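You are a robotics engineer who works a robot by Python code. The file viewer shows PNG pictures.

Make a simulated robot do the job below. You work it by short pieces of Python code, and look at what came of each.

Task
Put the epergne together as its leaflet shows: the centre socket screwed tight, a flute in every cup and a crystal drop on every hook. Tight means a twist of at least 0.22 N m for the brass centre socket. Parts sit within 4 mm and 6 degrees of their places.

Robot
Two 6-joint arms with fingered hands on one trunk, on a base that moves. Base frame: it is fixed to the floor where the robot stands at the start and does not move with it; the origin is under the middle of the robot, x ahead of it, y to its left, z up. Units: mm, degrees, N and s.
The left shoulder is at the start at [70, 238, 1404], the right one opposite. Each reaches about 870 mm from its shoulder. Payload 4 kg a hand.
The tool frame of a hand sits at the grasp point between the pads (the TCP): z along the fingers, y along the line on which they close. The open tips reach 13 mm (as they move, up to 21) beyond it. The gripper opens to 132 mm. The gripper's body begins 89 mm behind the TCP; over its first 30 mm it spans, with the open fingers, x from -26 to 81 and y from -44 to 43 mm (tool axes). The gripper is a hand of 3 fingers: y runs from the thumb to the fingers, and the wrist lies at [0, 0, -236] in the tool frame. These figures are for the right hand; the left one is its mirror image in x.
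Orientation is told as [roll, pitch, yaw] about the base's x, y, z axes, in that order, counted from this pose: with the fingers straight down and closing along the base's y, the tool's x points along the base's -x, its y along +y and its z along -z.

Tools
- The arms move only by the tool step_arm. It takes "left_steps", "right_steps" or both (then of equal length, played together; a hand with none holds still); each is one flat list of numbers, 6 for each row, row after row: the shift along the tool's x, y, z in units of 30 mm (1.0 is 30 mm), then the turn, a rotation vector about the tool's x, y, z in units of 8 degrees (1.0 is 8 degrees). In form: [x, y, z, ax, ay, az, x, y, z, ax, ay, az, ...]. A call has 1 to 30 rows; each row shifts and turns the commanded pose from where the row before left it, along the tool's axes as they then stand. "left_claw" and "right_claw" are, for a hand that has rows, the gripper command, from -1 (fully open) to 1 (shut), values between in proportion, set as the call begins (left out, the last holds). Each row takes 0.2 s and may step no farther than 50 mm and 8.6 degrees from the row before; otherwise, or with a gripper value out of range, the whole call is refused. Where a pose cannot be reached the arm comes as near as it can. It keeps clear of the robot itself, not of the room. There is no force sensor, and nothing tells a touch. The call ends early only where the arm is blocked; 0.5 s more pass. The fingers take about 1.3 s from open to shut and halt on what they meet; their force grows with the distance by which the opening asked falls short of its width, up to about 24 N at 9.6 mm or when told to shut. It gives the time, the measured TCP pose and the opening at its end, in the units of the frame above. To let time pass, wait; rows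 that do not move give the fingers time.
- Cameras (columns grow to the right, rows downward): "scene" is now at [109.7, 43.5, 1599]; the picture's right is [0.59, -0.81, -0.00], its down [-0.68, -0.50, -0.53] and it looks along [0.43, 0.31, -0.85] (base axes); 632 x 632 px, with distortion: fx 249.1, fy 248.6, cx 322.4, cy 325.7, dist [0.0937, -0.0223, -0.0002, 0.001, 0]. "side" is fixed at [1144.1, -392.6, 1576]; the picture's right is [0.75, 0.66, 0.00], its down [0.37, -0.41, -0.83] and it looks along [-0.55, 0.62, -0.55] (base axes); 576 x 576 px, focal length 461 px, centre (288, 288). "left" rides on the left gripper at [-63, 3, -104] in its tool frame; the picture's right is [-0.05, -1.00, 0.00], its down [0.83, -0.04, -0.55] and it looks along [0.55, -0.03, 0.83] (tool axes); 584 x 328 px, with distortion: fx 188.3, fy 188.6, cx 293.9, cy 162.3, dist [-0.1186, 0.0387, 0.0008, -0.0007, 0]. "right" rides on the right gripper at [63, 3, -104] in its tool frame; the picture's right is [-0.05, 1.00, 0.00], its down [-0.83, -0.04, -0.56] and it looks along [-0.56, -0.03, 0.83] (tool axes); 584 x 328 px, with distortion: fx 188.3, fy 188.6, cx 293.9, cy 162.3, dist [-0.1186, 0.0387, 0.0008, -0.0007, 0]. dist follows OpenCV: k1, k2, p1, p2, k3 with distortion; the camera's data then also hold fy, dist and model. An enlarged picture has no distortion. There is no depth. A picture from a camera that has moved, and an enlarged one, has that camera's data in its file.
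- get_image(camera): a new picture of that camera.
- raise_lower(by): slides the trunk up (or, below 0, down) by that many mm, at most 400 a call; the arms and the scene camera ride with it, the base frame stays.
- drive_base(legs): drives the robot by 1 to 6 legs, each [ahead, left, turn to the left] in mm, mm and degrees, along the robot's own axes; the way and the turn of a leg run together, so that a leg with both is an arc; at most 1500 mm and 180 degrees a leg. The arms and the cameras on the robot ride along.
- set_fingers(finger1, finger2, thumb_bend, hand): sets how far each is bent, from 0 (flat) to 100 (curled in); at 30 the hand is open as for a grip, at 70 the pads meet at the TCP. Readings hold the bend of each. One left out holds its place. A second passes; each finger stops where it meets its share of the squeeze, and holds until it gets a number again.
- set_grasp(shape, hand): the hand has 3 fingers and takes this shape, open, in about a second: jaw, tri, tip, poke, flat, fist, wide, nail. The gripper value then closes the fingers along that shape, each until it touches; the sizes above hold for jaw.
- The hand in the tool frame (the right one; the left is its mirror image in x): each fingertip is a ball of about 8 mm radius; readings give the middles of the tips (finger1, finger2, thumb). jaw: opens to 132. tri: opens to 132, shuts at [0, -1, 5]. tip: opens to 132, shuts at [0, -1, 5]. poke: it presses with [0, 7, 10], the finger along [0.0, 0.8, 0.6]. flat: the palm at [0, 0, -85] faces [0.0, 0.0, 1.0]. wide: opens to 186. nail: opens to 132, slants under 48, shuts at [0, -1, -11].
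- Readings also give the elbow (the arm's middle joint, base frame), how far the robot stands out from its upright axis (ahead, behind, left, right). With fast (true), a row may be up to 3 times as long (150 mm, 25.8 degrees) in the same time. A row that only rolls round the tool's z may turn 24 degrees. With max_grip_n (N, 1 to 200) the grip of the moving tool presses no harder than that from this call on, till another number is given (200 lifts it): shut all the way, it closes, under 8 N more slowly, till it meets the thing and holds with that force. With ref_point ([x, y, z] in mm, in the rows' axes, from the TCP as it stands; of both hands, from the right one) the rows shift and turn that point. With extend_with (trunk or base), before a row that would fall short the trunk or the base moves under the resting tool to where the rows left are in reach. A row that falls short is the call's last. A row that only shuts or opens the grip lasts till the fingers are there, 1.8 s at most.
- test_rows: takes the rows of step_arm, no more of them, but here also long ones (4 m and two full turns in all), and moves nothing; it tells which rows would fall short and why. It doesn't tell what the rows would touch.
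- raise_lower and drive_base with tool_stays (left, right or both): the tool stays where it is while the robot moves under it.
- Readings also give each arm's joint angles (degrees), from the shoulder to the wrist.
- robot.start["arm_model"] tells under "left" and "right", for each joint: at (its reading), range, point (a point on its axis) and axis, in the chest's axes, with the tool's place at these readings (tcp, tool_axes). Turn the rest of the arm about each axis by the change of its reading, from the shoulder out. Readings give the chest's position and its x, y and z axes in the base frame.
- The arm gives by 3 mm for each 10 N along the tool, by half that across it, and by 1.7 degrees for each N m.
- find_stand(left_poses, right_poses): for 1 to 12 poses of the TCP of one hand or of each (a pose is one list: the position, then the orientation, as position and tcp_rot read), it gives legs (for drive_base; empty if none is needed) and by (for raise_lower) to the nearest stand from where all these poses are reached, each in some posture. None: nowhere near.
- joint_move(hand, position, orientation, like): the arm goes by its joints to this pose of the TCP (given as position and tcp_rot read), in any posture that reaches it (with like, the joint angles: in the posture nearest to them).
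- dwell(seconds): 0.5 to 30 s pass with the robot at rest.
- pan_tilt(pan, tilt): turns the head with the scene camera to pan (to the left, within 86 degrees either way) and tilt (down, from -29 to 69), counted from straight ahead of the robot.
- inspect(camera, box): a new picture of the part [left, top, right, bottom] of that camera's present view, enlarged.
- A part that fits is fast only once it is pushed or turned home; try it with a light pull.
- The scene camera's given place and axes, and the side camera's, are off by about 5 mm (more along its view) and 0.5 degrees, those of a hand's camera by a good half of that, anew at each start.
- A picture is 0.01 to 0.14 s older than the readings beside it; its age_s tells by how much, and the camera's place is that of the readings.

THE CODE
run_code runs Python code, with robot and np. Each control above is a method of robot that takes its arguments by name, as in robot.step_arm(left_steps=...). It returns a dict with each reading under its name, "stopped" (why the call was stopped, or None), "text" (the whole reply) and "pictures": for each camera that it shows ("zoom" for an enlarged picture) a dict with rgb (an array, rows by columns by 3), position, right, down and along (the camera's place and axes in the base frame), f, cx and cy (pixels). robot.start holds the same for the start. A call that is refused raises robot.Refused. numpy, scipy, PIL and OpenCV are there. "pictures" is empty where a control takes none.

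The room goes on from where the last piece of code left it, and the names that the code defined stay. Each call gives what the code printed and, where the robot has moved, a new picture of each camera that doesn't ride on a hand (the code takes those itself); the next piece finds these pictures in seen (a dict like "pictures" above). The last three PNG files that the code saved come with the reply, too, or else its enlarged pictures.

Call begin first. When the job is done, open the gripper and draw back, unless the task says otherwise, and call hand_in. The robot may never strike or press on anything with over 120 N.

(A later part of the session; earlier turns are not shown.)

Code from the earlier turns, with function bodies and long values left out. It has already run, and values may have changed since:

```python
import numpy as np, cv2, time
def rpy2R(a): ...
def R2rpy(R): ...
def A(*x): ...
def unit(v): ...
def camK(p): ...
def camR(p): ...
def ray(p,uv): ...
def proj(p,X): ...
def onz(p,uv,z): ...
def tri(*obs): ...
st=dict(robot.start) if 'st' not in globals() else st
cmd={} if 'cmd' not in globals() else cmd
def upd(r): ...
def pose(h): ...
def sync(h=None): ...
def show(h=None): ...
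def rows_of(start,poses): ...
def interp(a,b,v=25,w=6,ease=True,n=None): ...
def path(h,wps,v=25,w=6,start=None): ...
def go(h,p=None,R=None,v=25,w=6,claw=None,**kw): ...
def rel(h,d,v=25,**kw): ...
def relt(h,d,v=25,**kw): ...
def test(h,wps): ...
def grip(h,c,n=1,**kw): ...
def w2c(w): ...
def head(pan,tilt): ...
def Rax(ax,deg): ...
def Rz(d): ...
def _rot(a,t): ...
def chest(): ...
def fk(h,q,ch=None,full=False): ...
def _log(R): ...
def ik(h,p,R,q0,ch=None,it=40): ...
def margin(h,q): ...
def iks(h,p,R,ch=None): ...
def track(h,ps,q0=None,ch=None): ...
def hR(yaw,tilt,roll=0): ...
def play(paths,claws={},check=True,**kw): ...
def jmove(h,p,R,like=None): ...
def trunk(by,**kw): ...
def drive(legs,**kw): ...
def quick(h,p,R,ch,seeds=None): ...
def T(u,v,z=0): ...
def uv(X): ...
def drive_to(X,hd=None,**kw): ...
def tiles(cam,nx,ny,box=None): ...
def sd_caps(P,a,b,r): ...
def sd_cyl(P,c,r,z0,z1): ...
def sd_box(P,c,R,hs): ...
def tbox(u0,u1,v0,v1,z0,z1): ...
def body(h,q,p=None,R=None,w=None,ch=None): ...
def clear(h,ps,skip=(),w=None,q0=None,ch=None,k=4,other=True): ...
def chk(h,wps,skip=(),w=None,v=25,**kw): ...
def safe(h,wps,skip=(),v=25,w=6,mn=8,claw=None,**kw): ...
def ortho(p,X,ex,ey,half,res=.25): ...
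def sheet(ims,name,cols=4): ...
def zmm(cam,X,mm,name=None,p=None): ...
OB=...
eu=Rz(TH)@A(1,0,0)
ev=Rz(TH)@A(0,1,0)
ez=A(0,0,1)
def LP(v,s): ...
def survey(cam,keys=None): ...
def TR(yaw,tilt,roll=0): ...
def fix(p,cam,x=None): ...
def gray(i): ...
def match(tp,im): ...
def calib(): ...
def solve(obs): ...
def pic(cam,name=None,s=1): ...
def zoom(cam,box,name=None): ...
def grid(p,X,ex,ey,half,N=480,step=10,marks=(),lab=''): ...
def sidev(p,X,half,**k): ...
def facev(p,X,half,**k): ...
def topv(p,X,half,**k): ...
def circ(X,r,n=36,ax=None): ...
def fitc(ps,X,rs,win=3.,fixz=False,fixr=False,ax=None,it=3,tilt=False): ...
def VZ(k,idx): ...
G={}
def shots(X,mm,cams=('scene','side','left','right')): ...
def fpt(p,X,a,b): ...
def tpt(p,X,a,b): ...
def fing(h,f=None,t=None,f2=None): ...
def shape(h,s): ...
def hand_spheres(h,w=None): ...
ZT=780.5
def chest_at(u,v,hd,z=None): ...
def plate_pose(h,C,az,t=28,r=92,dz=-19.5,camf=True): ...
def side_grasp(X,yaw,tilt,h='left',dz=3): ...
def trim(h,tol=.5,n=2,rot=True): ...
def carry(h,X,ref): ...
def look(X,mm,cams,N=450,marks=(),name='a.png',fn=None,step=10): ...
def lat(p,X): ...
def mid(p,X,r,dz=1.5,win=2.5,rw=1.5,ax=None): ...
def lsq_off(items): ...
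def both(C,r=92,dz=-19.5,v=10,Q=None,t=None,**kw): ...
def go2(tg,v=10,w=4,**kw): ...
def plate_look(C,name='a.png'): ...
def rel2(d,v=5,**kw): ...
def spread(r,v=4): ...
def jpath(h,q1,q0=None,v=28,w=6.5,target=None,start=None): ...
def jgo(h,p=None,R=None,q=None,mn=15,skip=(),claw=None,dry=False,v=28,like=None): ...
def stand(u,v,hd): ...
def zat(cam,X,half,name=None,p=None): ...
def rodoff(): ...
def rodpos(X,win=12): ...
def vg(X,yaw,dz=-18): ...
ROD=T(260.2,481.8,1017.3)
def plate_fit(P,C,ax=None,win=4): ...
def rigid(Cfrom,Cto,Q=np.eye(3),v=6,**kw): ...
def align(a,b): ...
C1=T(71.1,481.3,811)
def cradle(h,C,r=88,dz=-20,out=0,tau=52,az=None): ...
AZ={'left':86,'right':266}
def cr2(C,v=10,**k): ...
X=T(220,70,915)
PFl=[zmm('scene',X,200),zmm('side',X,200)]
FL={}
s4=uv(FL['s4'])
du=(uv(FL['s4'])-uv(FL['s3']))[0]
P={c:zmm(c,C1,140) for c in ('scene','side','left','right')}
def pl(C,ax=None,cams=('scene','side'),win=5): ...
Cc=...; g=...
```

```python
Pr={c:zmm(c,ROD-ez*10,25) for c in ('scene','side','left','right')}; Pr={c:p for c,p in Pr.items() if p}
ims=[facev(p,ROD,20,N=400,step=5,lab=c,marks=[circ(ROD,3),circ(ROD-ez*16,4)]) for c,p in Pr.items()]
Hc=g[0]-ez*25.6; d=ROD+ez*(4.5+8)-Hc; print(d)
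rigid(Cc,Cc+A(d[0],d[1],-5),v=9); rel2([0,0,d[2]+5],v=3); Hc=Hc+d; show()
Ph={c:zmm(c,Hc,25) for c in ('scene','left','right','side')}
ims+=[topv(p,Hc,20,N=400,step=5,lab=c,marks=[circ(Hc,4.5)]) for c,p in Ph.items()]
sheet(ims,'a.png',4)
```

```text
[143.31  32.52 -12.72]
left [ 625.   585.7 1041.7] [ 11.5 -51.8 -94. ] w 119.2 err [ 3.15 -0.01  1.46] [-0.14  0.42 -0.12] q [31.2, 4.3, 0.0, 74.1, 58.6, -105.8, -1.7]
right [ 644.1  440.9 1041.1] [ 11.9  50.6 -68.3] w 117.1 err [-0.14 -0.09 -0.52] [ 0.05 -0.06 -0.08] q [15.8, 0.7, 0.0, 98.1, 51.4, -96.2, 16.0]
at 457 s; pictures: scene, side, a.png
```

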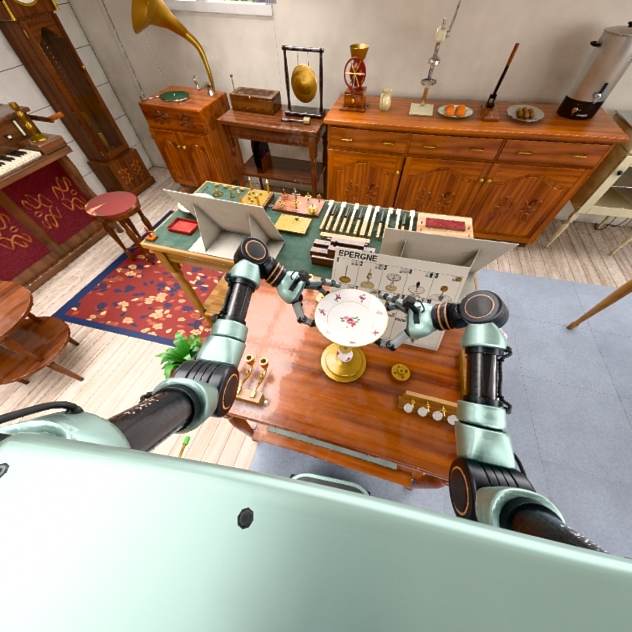

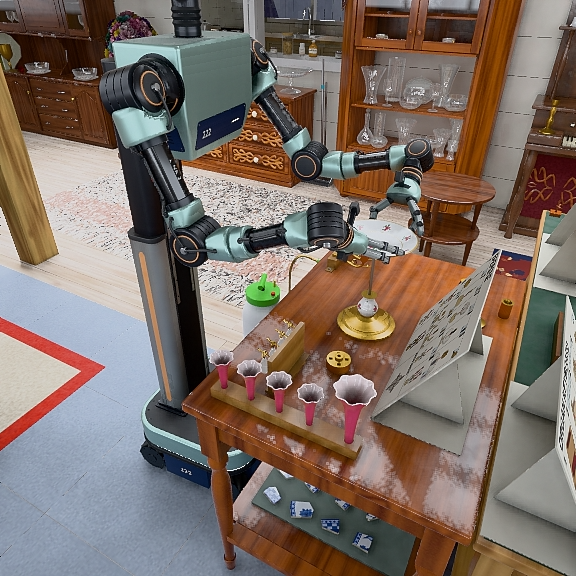

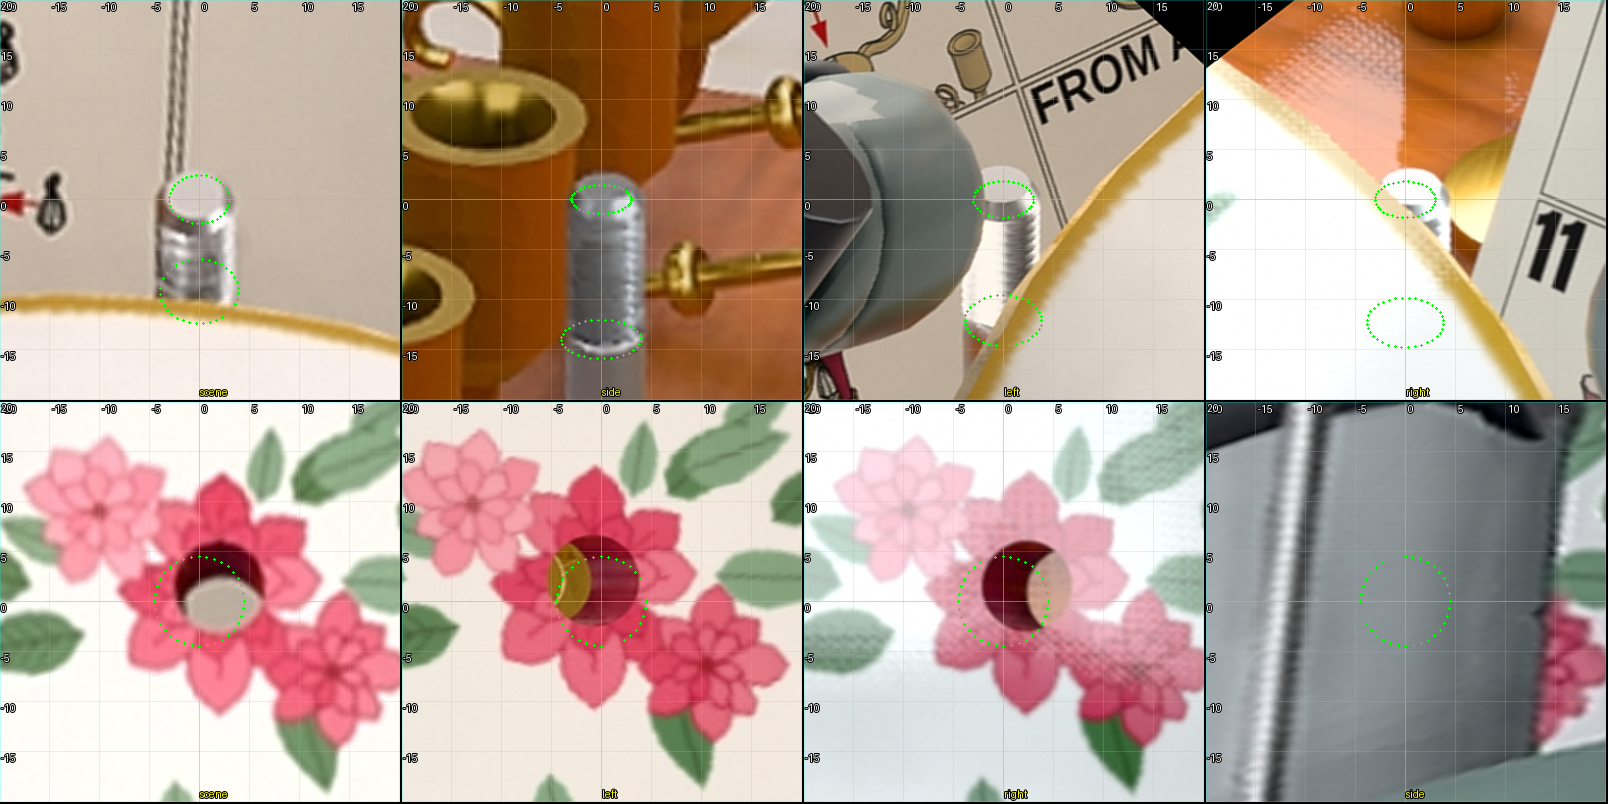

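```python
ROD=T(260.4,481.8,1018.3)
rel2(-eu*2+ev*1.6-ez*3.5,v=2); show(); Hc=ROD+ez*6.4
def hole_look(Hc):
    Ph={c:zmm(c,Hc,20) for c in ('scene','left','right')}
    f=fitc(list(Ph.values()),Hc,[4.47],2,it=4,fixr=True); print('hole',uv(f[0]),f[2],[uv(fitc([p],f[0],[4.47],2,fixz=True,fixr=True)[0]) for p in Ph.values()])
    sheet([topv(p,f[0],10,N=500,step=2,lab=c) for c,p in Ph.items()],'a.png',3); return f
f=hole_look(Hc)
```

```text
left [ 623.6  586.5 1036.9] [ 11.5 -51.8 -94.1] w 119.2 err [ 4.05 -0.33  0.16] [-0.14  0.42 -0.22] q [30.8, 4.5, 0.0, 74.1, 58.7, -105.6, -2.1]
right [ 643.2  441.4 1038.2] [ 11.9  50.6 -68.3] w 117.1 err [ 1.27 -0.71  0.08] [ 0.05 -0.06 -0.08] q [15.4, 0.4, 0.0, 98.1, 51.0, -96.0, 15.6]
hole [ 261.11  481.22 1025.24] 0.72 [array([ 261.24,  481.25, 1025.24]), array([ 260.03,  482.43, 1025.24]), array([ 261.06,  481.18, 1025.24])]
at 458 s; pictures: scene, side, a.png
```

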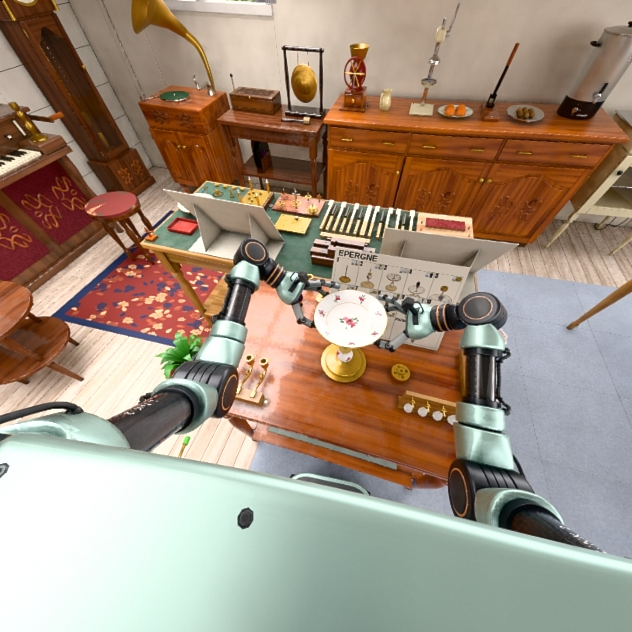

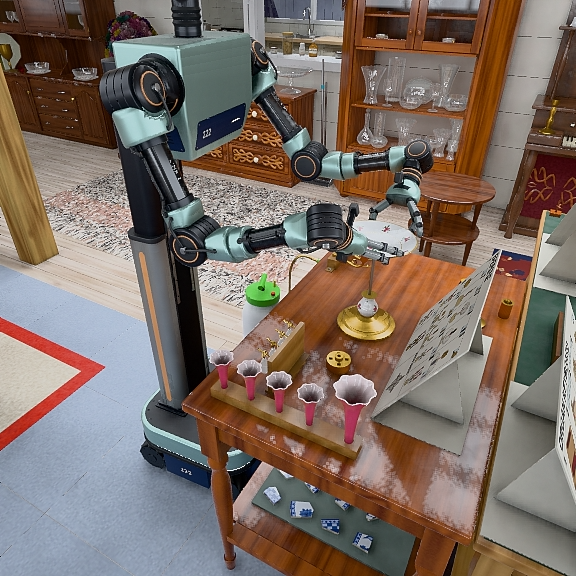

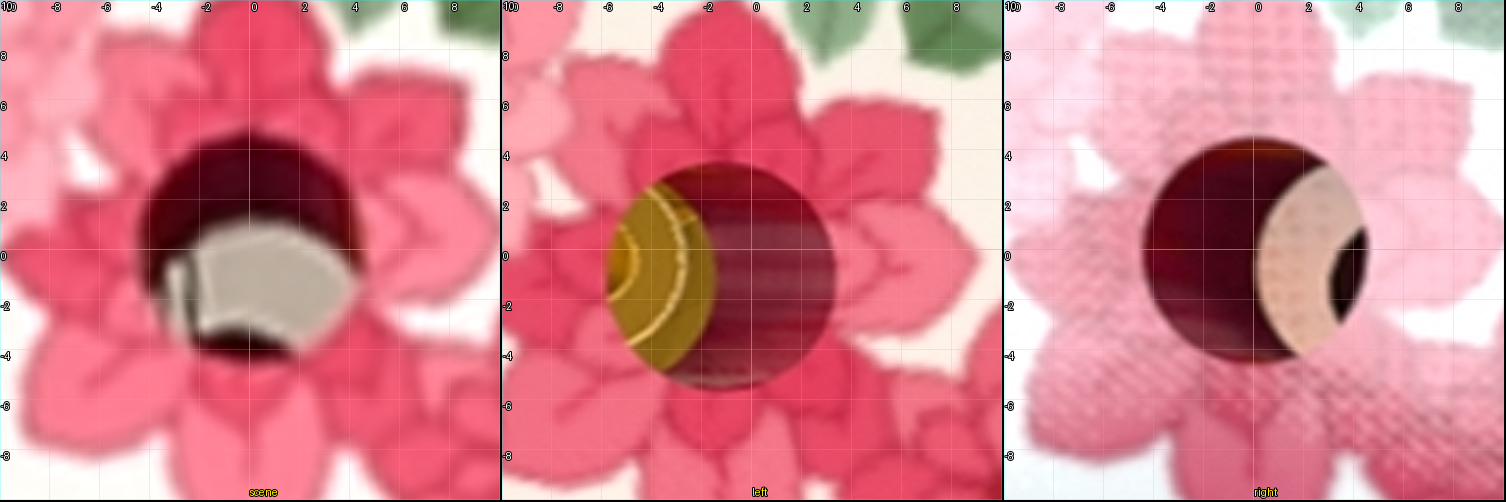

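```python
rel2(-eu*.4+ev*1.1,v=2); rel2([0,0,-11],v=1.5); show()
Hc=f[0]-eu*.4+ev*1.1-ez*11
Ph={c:zmm(c,Hc,25) for c in ('scene','left','right')}
sheet([facev(p,Hc,20,N=400,step=5,lab=c,marks=[circ(Hc,4.5)]) for c,p in Ph.items()],'b.png',3)
P={c:zmm(c,Hc+ez*25.6,125) for c in ('scene','side')}; f,g=plate_fit(P,Hc+ez*25.6,None,win=4)
```

```text
left [ 623.   587.7 1026.5] [ 11.4 -51.8 -94. ] w 119.1 err [ 4.09 -0.11  0.76] [-0.14  0.49 -0.2 ] q [30.3, 4.6, 0.0, 72.8, 58.4, -104.7, -3.5]
right [ 641.5  442.8 1025.9] [ 11.9  50.6 -68.3] w 117.1 err [ 0.2  -0.3  -1.22] [ 0.05 -0.06 -0.08] q [14.8, 0.2, 0.0, 96.9, 50.7, -94.8, 14.1]
hole [ 260.97  482.7  1014.7 ] 0.61 rim [ 259.71  482.69 1040.79] [97.3] 0.67 tilt(u,v) [0.39 0.12]
at 461 s; pictures: scene, side, b.png
```

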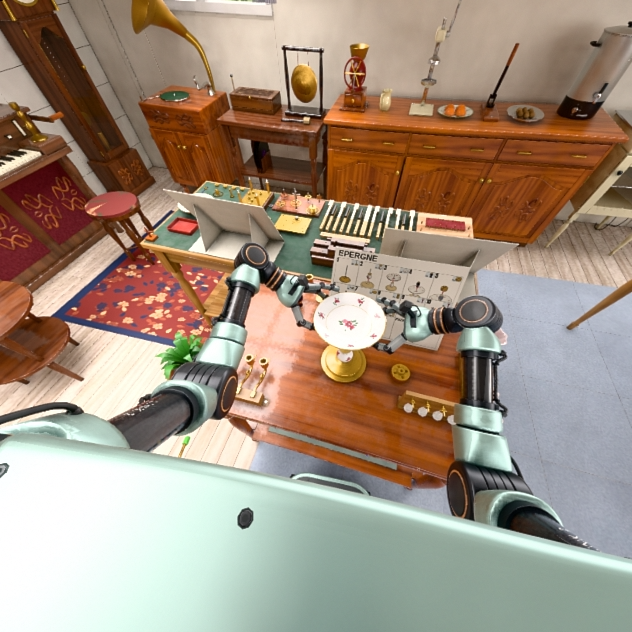

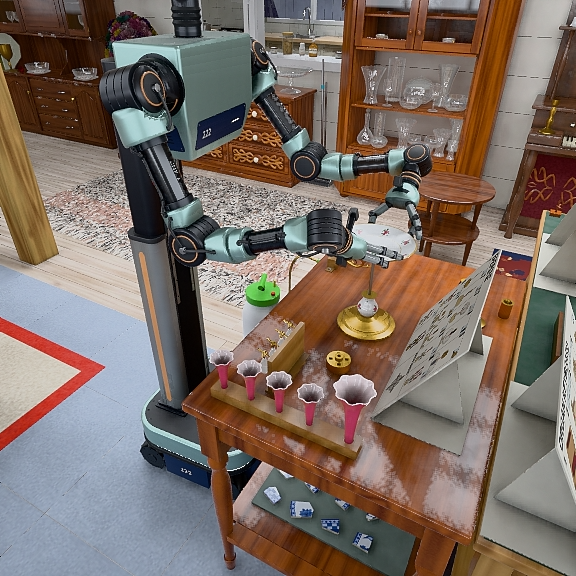

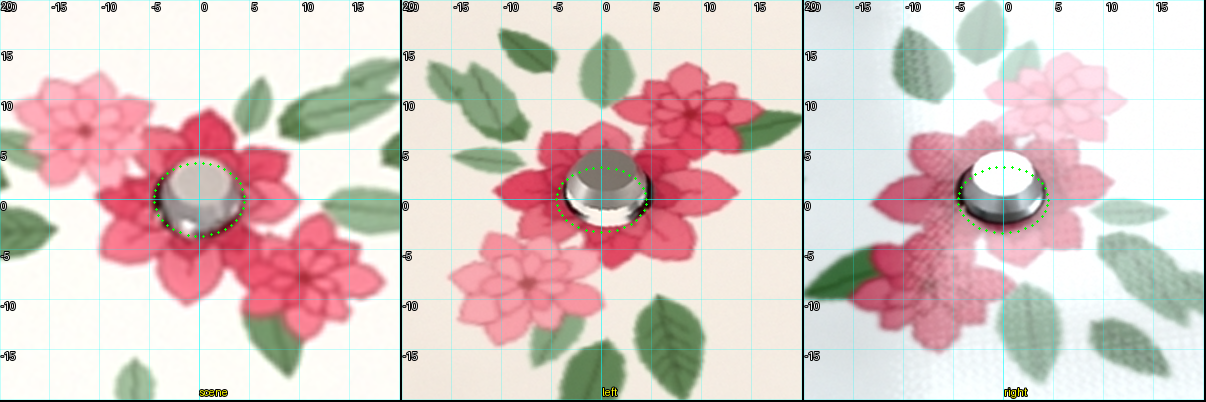

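```python
Cc=g[0].copy()
for dz in (-40,-45,-40):
    rel2([0,0,dz],v=6); Cc=Cc+ez*dz; show()
    P={c:zmm(c,Cc,125) for c in ('scene','side')}; f,g=plate_fit(P,Cc,None,win=4)
    if abs(g[0][2]-Cc[2])>3 or g[3][2]<np.cos(np.radians(4)): break
sheet([facev(p,g[0],125,N=560,step=20,marks=[circ(g[0],97.3,72,g[3])]) for p in P.values()],'a.png',2)
```

```text
left [623.1 587.3 985.2] [ 11.5 -51.7 -94.1] w 118.7 err [ 4.19 -0.51 -0.54] [-0.04  0.42 -0.22] q [29.9, 4.2, 0.0, 66.1, 56.7, -100.7, -9.7]
right [640.5 444.1 987.7] [ 12.   50.6 -68.1] w 119.5 err [-0.8   1.    0.58] [ 0.08 -0.12  0.04] q [13.1, 0.0, 0.0, 91.5, 50.3, -90.3, 8.6]
hole [263.   481.74 972.86] 0.51 rim [ 261.98  481.33 1000.61] [97.3] 0.28 tilt(u,v) [-2.12  0.07]
left [622.7 588.7 941.1] [ 11.5 -51.8 -94.1] w 119.1 err [3.79 0.89 0.36] [-0.14  0.42 -0.22] q [30.3, 4.0, 0.0, 57.5, 55.5, -96.0, -16.6]
right [642.6 443.6 940.7] [ 11.8  50.7 -68.5] w 117.6 err [ 1.3   0.5  -1.42] [ 0.12  0.03 -0.2 ] q [12.5, 0.1, 0.0, 84.1, 50.6, -85.3, 2.6]
hole [259.64 481.79 928.76] 0.49 rim [260.17 483.13 954.89] [97.3] 0.59 tilt(u,v) [0.49 0.39]
left [621.9 586.5 901.8] [ 11.5 -51.7 -94.1] w 119.2 err [ 2.99 -1.31  1.06] [-0.04  0.42 -0.22] q [32.5, 3.6, 0.0, 46.5, 54.7, -90.9, -23.7]
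right [642.9 443.7 901.5] [ 11.7  50.5 -68.3] w 117.6 err [ 1.6   0.6  -0.62] [-0.09  0.02  0.08] q [13.0, 0.1, 0.0, 76.4, 51.3, -80.7, -3.1]
hole [260.21 482.77 892.09] 0.35 rim [260.41 483.03 915.25] [97.3] 0.65 tilt(u,v) [0.52 0.55]
at 468 s; pictures: scene, side, a.png
```

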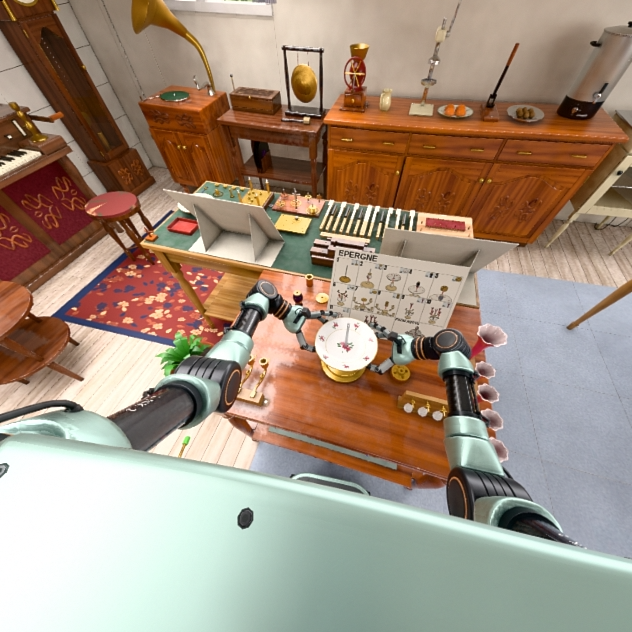

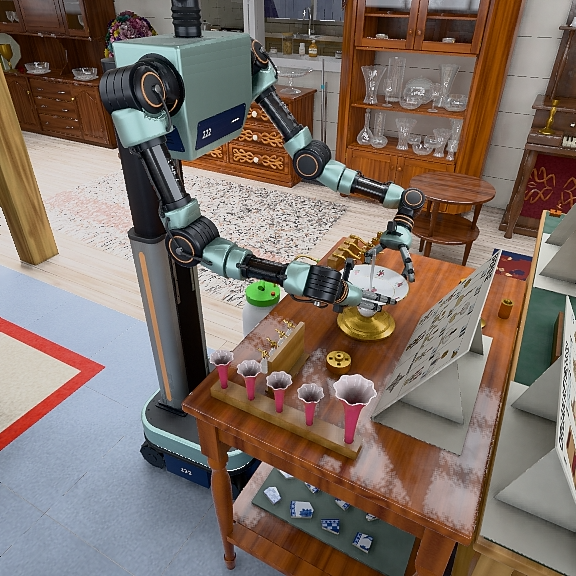

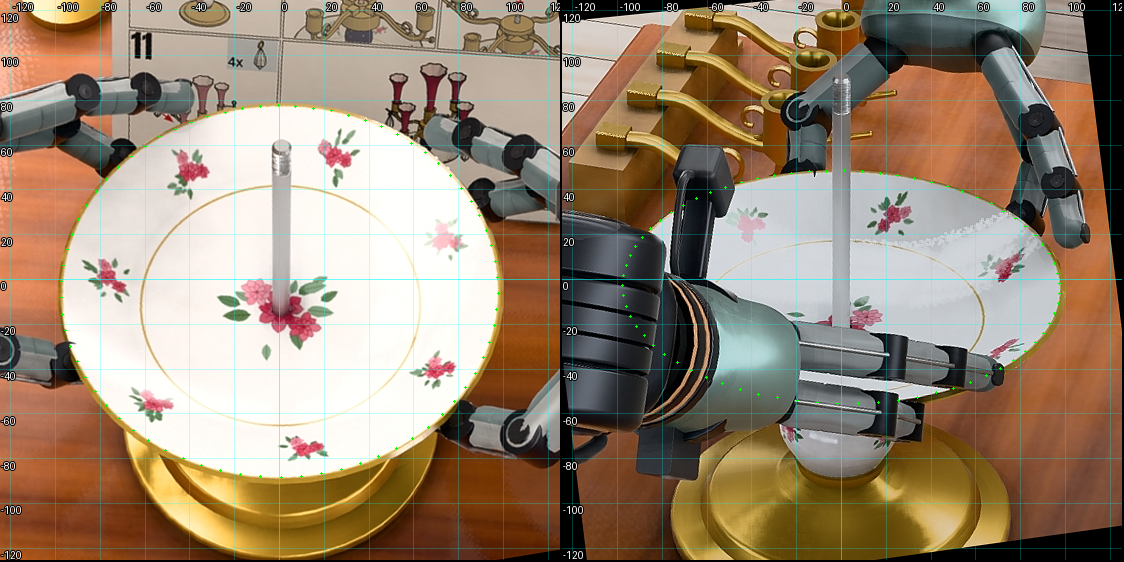

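```python
_hs=hand_spheres
def hand_spheres(h,w=None):
    S_,n=_hs(h,w); s=1 if h=='right' else -1
    return np.vstack([S_,[-s*33,0,-140,17]]),n+['lump']
rel2([0,0,-8],v=1.5); spread(34,v=5)
PLATE=A(ROD[0],ROD[1],910); OB['plate']=('cyl',PLATE,100,896,911); OB['plate2']=('cyl',PLATE,62,879,897)
for h in AZ: print(clear(h,path(h,[(cmd[h][0]+ez*60,None)]),w=(132,80)))
spread(10,v=5); rel2([0,0,110],v=15)
P={c:zmm(c,PLATE,125) for c in ('scene','side')}; f,g=plate_fit(P,PLATE,None,win=4)
sheet([facev(p,g[0],125,N=560,step=20,marks=[circ(g[0],97.3,72,g[3])]) for p in P.values()],'a.png',2)
```

```text
[('plate', (9, 'ftip', 0)), ('plate2', (49, 'ftip', 0)), ('white', (85, 'thtip', 0)), ('leaflet', (92, 'ftip', 0))]
[('plate', (7, 'ftip', 0)), ('plate2', (47, 'ftip', 0)), ('droprack', (59, 'th', 0)), ('drops', (67, 'th', 0))]
hole [260.65 482.6  885.27] 0.62 rim [260.48 482.67 910.59] [97.3] 0.71 tilt(u,v) [0.2  0.22]
at 476 s; pictures: scene, side, a.png
```

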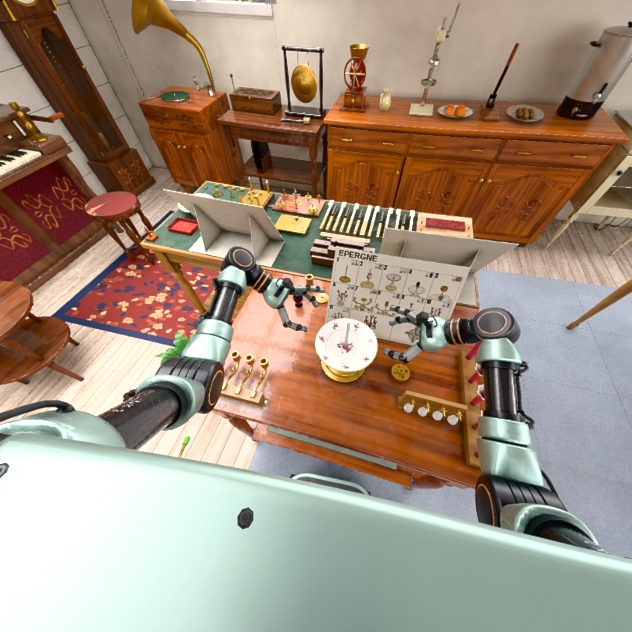

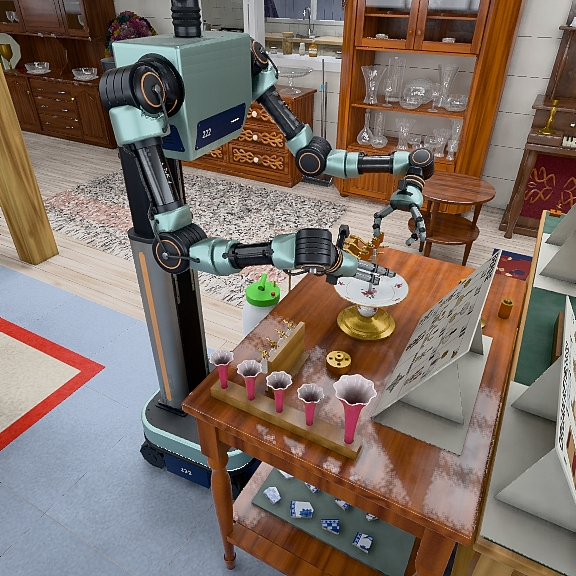

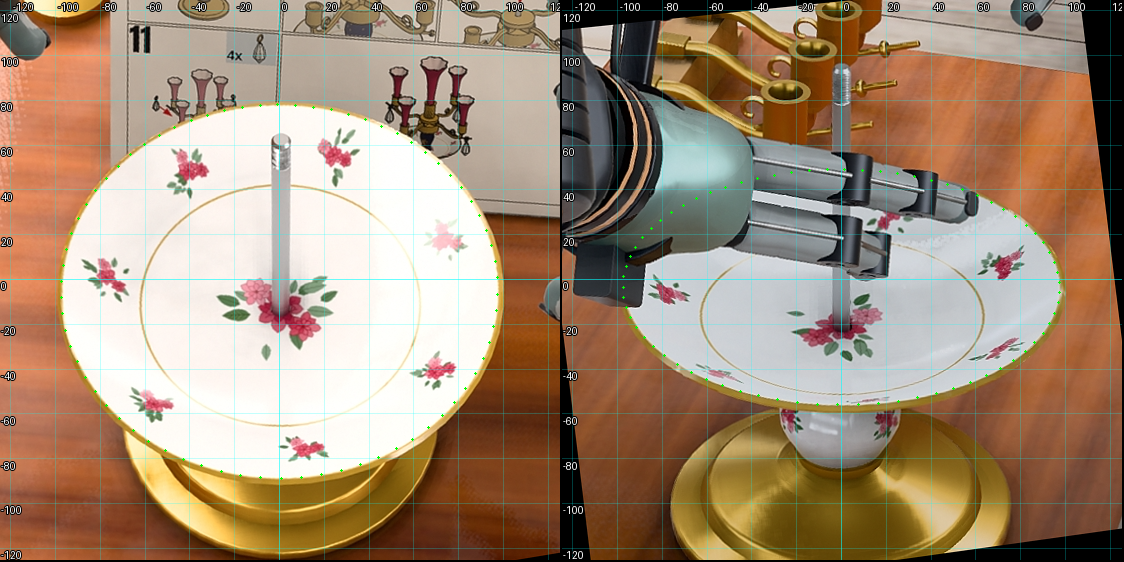

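```python
def hand_spheres(h,w=None):
    S_,n=_hs(h,w); s=1 if h=='right' else -1
    return np.vstack([S_,[-s*38,0,-152,21]]),n+['lump']
for h in AZ: shape(h,'jaw')
safe('left',[(cmd['left'][0]+ez*60+ev*30,None)],mn=10); safe('right',[(cmd['right'][0]+ez*60-ev*30,None)],mn=10)
jgo('left',T(200,700,1110),TR(0,53,0),claw=w2c(60)); jgo('right',T(90,330,1120),TR(40,88,180))
stand(-262,400,0); trunk(1310-st['chest position'][2]); show()
B0=G['blue'][0].copy(); pB,RB=side_grasp(A(B0[0],B0[1],827),0,53); pB=pB-RB[:,1]*2.2; pre=pB-RB[:,2]*50
offB=pB-A(B0[0],B0[1],ZT); Q=Rz(-45)
chk('left',[(pre+ez*40,RB),(pre,RB),(pB,RB),(pB+ez*60,RB),(T(330,660,1085),Rz(-20)@RB),(ROD+ez*15+Q@offB,Q@RB),(A(ROD[0],ROD[1],884.5)+Q@offB,Q@RB)],skip=('blue',),w=50);
```

```text
None [141.5, 314.4, 12.9]
stand [-265.35  396.03] 0.09999999999999964
left [ 582.6  656.1 1033.9] [  0.  -52.9   7.8] w 59.6 err [0. 0. 0.] [0. 0. 0.] q [-7.2, 7.0, 0.0, 138.7, 7.6, -78.3, 91.5]
right [ 520.1  277.5 1041.3] [   8.9   87.8 -123.4] w 130.5 err [0. 0. 0.] [0. 0. 0.] q [-49.4, 11.3, 0.0, 139.5, 93.5, -26.2, 2.9]
left q [ -3.  -5.   0. 114.  32. -73.  44.] err 0.2 margin 1.6 jump 9.6 [('plate', (1, 'ftip', 47)), ('plate2', (15, 'ftip', 47)), ('rod', (18, 'ftip', 47)), ('table', (28, 'ftip', 16))]
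at 491 s; pictures: scene, side
```

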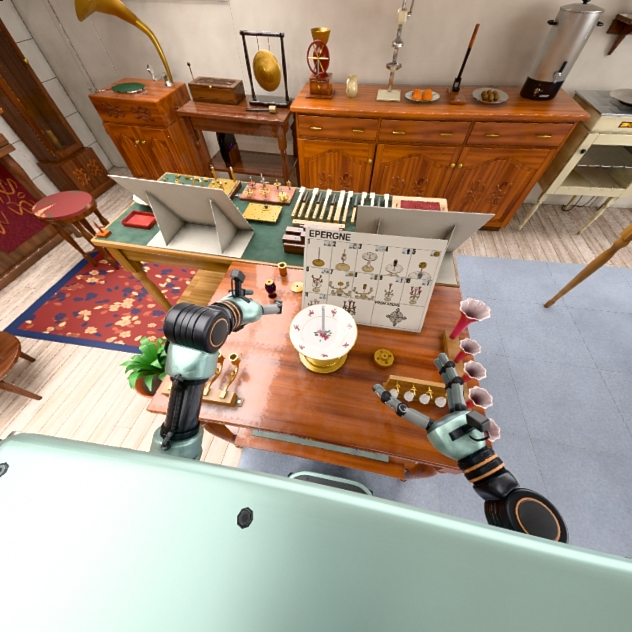

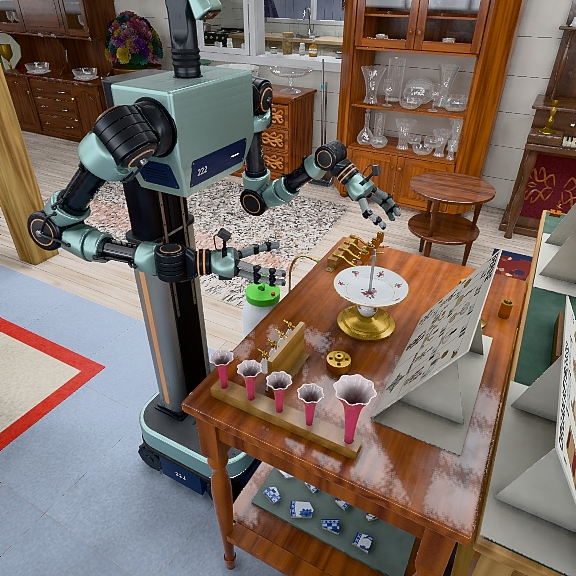

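```python
safe('left',[(pre+ez*40,RB),(pre,RB)],mn=10,v=22); trim('left',n=1)
z=zmm('left',B0,30); f=fitc([z],B0,[14,4.4],2.5,fixz=True); print('seen off',f[0]-B0,f[2])
go('left',pB,v=10); trim('left',n=1); grip('left',1,n=1,max_grip_n=12); grip('left',1,n=3); show('left'); print(st['left_fingertips'])
HOLD=pose('left'); offB=HOLD[0]-A(B0[0],B0[1],ZT); rel('left',[0,0,60],v=10); OB.pop('blue')
safe('left',[(T(330,660,1085),Rz(-20)@RB),(ROD+ez*12+Q@offB,Q@RB)],mn=10,v=20); trim('left',n=1); show('left')
Bt=carry('left',B0,HOLD); print(uv(Bt))
P=look(ROD+ez*35,62,('scene','side','right','left'),marks=[circ(Bt,14),circ(Bt-ez*74,16.5),circ(ROD,3),circ(ROD-ez*30,4)])
```

```text
seen off [-1.76  1.82  0.  ] 0.96
left [786.  788.9 827.6] [ -0.3 -52.7  13.5] w 35.2 err [-0.94 -1.23 -1.21] [-0.24  0.25  0.46] q [25.5, 8.8, 0.0, 57.6, 15.0, -31.0, 81.5]
[[-11.9, 25.3, 4.9], [12.4, 26.4, 4.1], [-0.4, -24.2, 4.3]]
left [ 630.9  515.1 1077.6] [ -0.4 -53.  -31.7] w 35.1 err [0.45 1.37 0.2 ] [-0.2   0.13  0.18] q [10.0, -7.7, 0.0, 129.0, 28.0, -97.4, 58.3]
[ 261.06  483.13 1104.51]
at 507 s; pictures: scene, side, a.png
```

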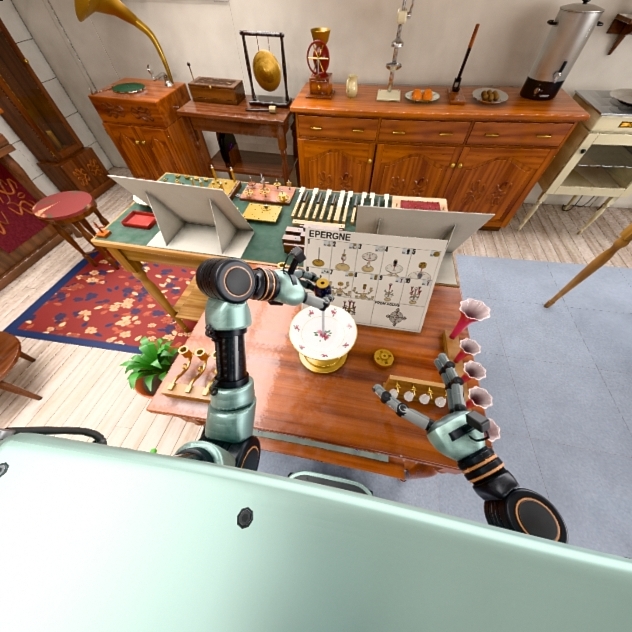

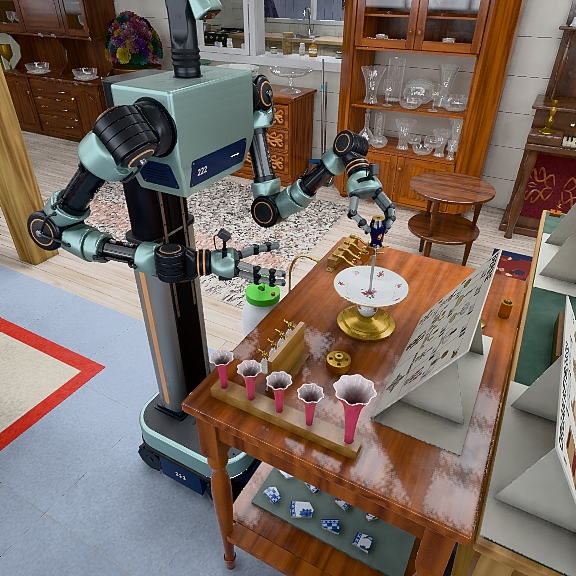

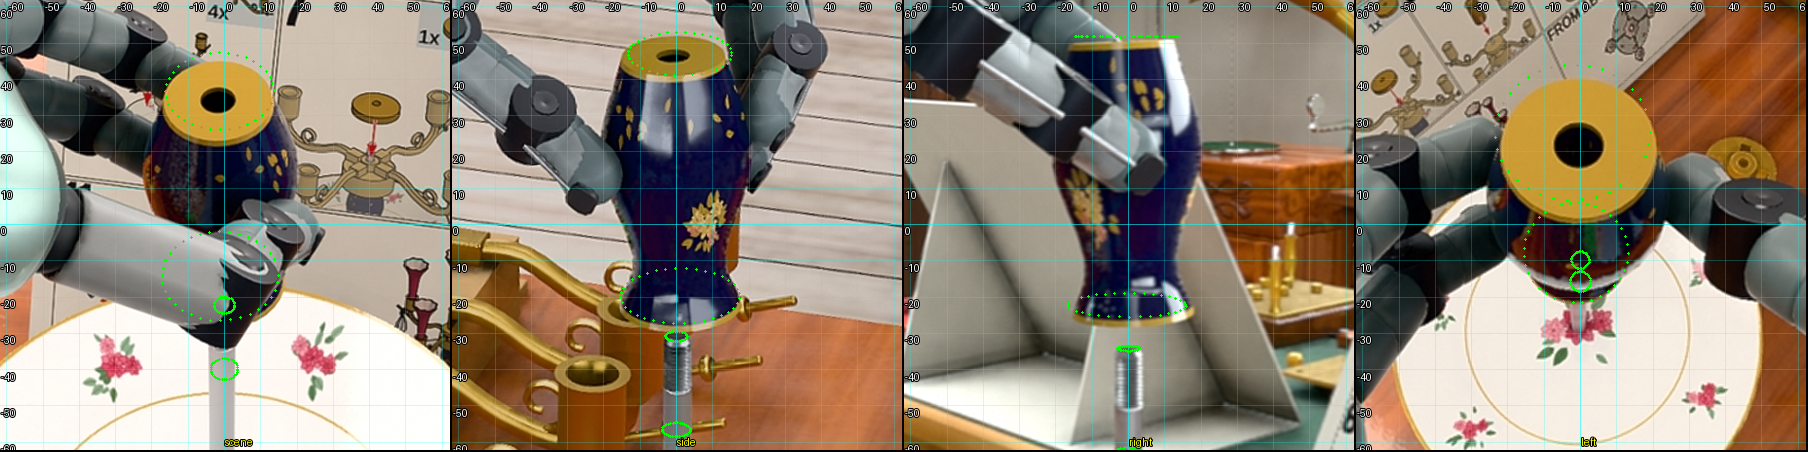

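```python
def meas_blue(P,zb):
    top=[];base=[]
    for c,p in P.items():
        if c=='left': continue
        ro=mid(p,ROD-ez*(30 if c!='scene' else 45),4,4,win=2,rw=.5); ex=lat(p,ROD)
        t=mid(p,A(ROD[0],ROD[1],zb+73.3),14,.4,win=4,rw=.7); b=mid(p,A(ROD[0],ROD[1],zb+.8),16.5,.4,win=4,rw=.8)
        print(c,'rod',ro,'top',t,'base',b)
        top.append((ex,t[0]-ro[0]))
        if c!='scene': base.append((ex,b[0]-ro[0]))
    return top,base
top,base=meas_blue(P,1028.5); print(lsq_off(top),lsq_off(base))
f=fitc([P['scene'],P['side'],P['left']],Bt+A(-2,1,-1),[14,4.4],2.5,it=4); print(f[0]-ROD,f[1:])
```

```text
scene rod (np.float64(-0.9), np.float64(3.85), 101, 117) top (np.float64(-1.1), np.float64(14.65), 94, 263) base (np.float64(-0.85), np.float64(17.3), 11, 246)
side rod (np.float64(0.15), np.float64(4.05), 117, 71) top (np.float64(-1.3), np.float64(14.3), 302, 260) base (np.float64(1.55), np.float64(16.95), 197, 386)
right rod (np.float64(-0.15), np.float64(3.8), 153, 146) top (np.float64(-1.85), np.float64(14.55), 65, 195) base (np.float64(1.5), np.float64(16.55), 117, 125)
(array([-1.74, -0.24,  0.  ]), array([-0.26, -0.18,  0.3 ])) (array([ 1.75, -0.26,  0.  ]), array([0., 0.]))
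[-2.08  1.88 84.78] (array([14.26,  4.52]), np.float64(0.61))
at 507 s; pictures: none, as the robot has not moved
```

```python
def fixpose(h,pivot,Q,d,v=3):
    p,R=cmd[h]; return go(h,np.array(pivot)+np.array(d)+Q@(p-pivot),Q@R,v=v,w=2)
fixpose('left',ROD+A(1.75,-.26,10),align(A(-3.6,.9,73),ez),A(-1.75,.26,-3)); show('left')
P=look(ROD+ez*35,62,('scene','side','right','left'),marks=[circ(ROD+ez*81,14),circ(ROD+ez*7,16.5),circ(ROD,3),circ(ROD-ez*30,4)])
top,base=meas_blue(P,1025.3); print(lsq_off(top),lsq_off(base))
```

```text
left [ 630.2  514.2 1075.1] [ -1.7 -50.1 -30.7] w 35.1 err [-0.93  0.82  0.45] [-0.09  0.2   0.17] q [11.8, -8.8, 0.0, 127.9, 26.0, -100.9, 58.8]
scene rod (np.float64(-0.75), np.float64(3.85), 99, 121) top (np.float64(-0.85), np.float64(14.4), 233, 111) base (np.float64(-2.95), np.float64(16.95), 6, 155)
side rod (np.float64(0.1), np.float64(4.05), 115, 70) top (np.float64(-0.4), np.float64(14.55), 444, 253) base (np.float64(-0.6), np.float64(15.8), 204, 248)
right rod (np.float64(0.0), np.float64(3.8), 148, 142) top (np.float64(0.3), np.float64(13.3), 66, 188) base (np.float64(0.75), np.float64(15.7), 164, 112)
(array([-0.19, -0.28,  0.  ]), array([ 0.28,  0.2 , -0.33])) (array([ 0.03, -1.48,  0.  ]), array([ 0., -0.]))
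at 508 s; pictures: scene, side, a.png
```

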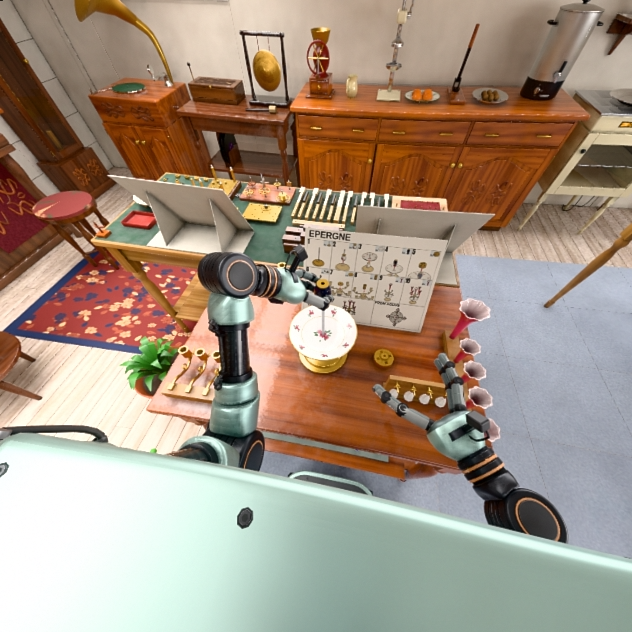

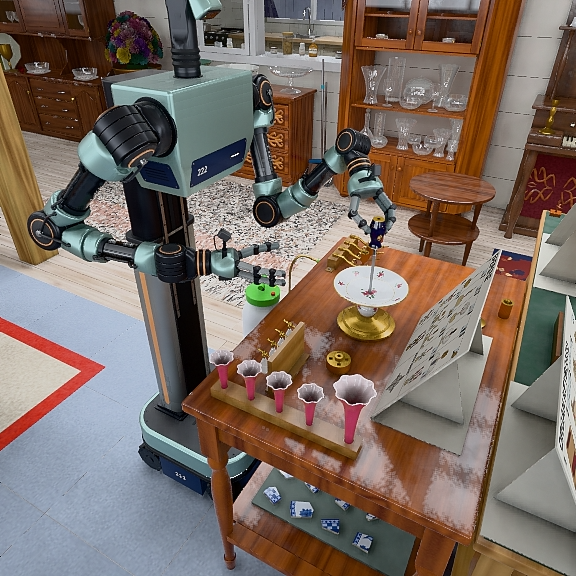

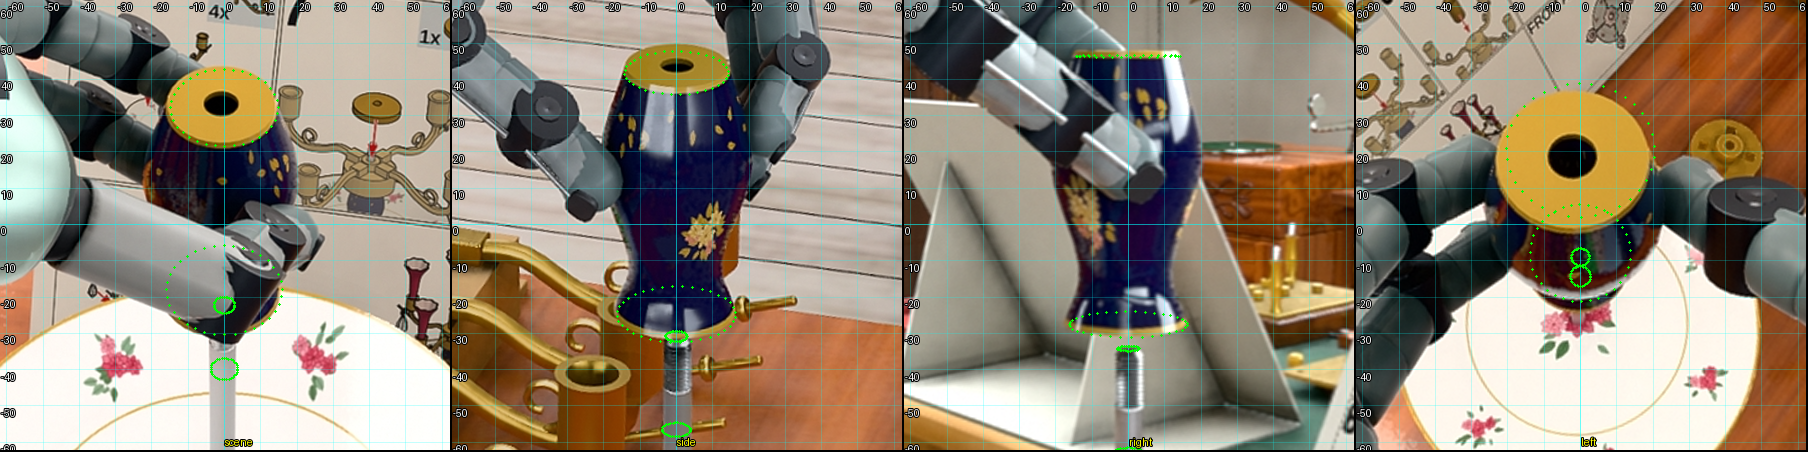

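```python
rel('left',[0,0,-22],v=2.5); show('left'); print(st['left_fingertips'])
P=look(ROD+ez*15,62,('scene','side','right'),marks=[circ(ROD+ez*60,14),circ(ROD-ez*14,16.5),circ(ROD-ez*30,4)])
```

```text
left [ 630.9  514.1 1052.1] [ -1.6 -50.1 -30.7] w 35.1 err [-0.23  0.72 -0.55] [-0.04  0.17  0.25] q [8.8, -8.9, 0.0, 126.7, 25.8, -97.2, 56.5]
[[-11.9, 25.3, 4.9], [12.4, 26.4, 4.1], [-0.4, -24.2, 4.3]]
at 511 s; pictures: scene, side, a.png
```

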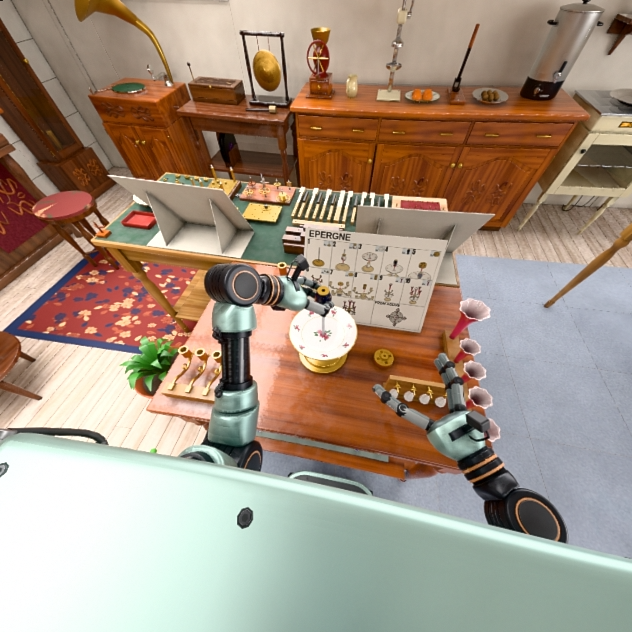

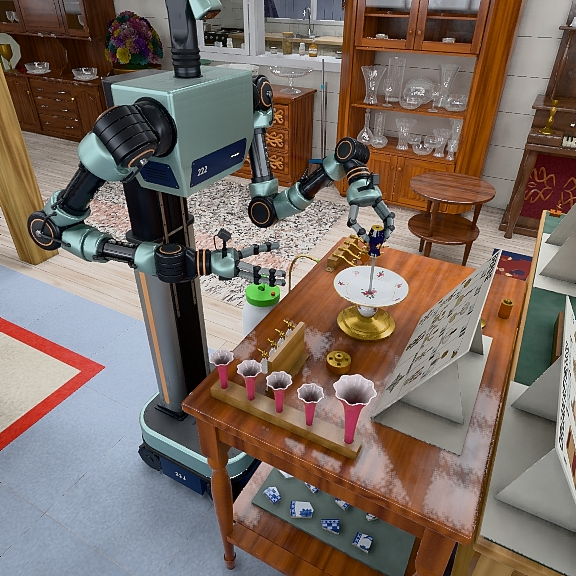

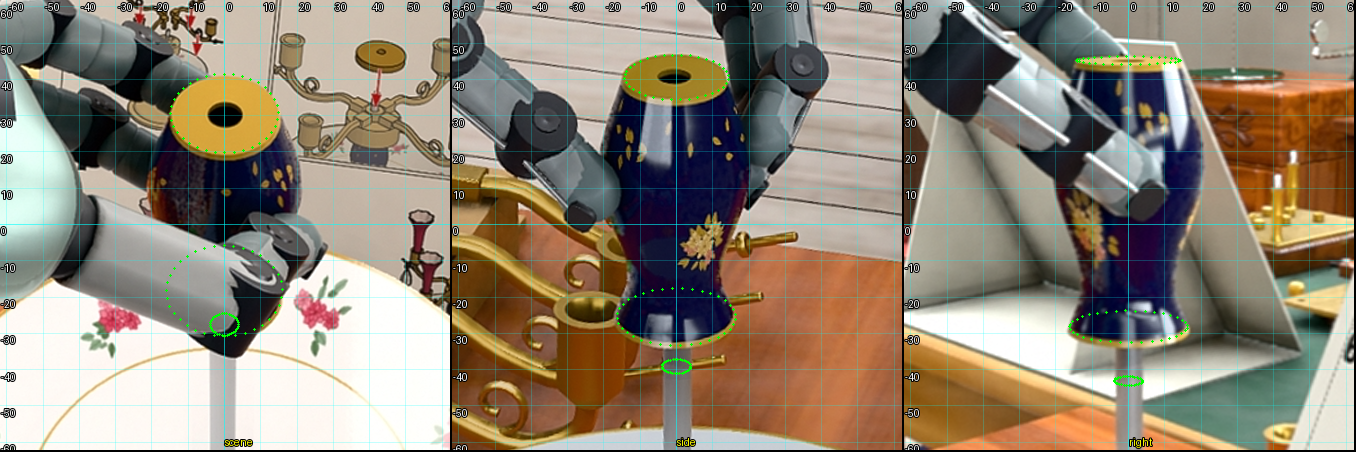

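```python
for dz in (-40,-40,-34):
    rel('left',[0,0,dz],v=7); trim('left',tol=1.5,n=1); show('left')
Bt=A(ROD[0],ROD[1],884.5+74.3+5)
P=look(Bt-ez*35,62,('scene','side','right'),marks=[circ(Bt,14),circ(Bt-ez*74,16.5)])
f=fitc(list(P.values()),Bt,[14],2.5); print(uv(f[0]),f[1:])
```

```text
left [ 631.1  513.1 1012.3] [ -1.6 -50.1 -30.7] w 35.1 err [-0.03 -0.28 -0.35] [-0.04  0.17  0.25] q [4.3, -8.1, 0.0, 123.4, 26.6, -90.3, 53.0]
left [632.2 512.2 972.8] [ -1.1 -50.4 -31.5] w 34.7 err [ 1.07 -1.18  0.15] [ 0.08 -0.25 -0.17] q [0.8, -7.1, 0.0, 119.2, 28.2, -83.5, 49.0]
left [632.8 512.9 938.9] [ -1.1 -50.3 -31.1] w 34.7 err [ 1.67 -0.48  0.25] [ 0.14 -0.17  0.23] q [-1.6, -6.7, 0.0, 115.3, 28.8, -77.8, 46.3]
[260.65 481.71 964.68] (array([14.74]), np.float64(0.5))
at 517 s; pictures: scene, side, a.png
```

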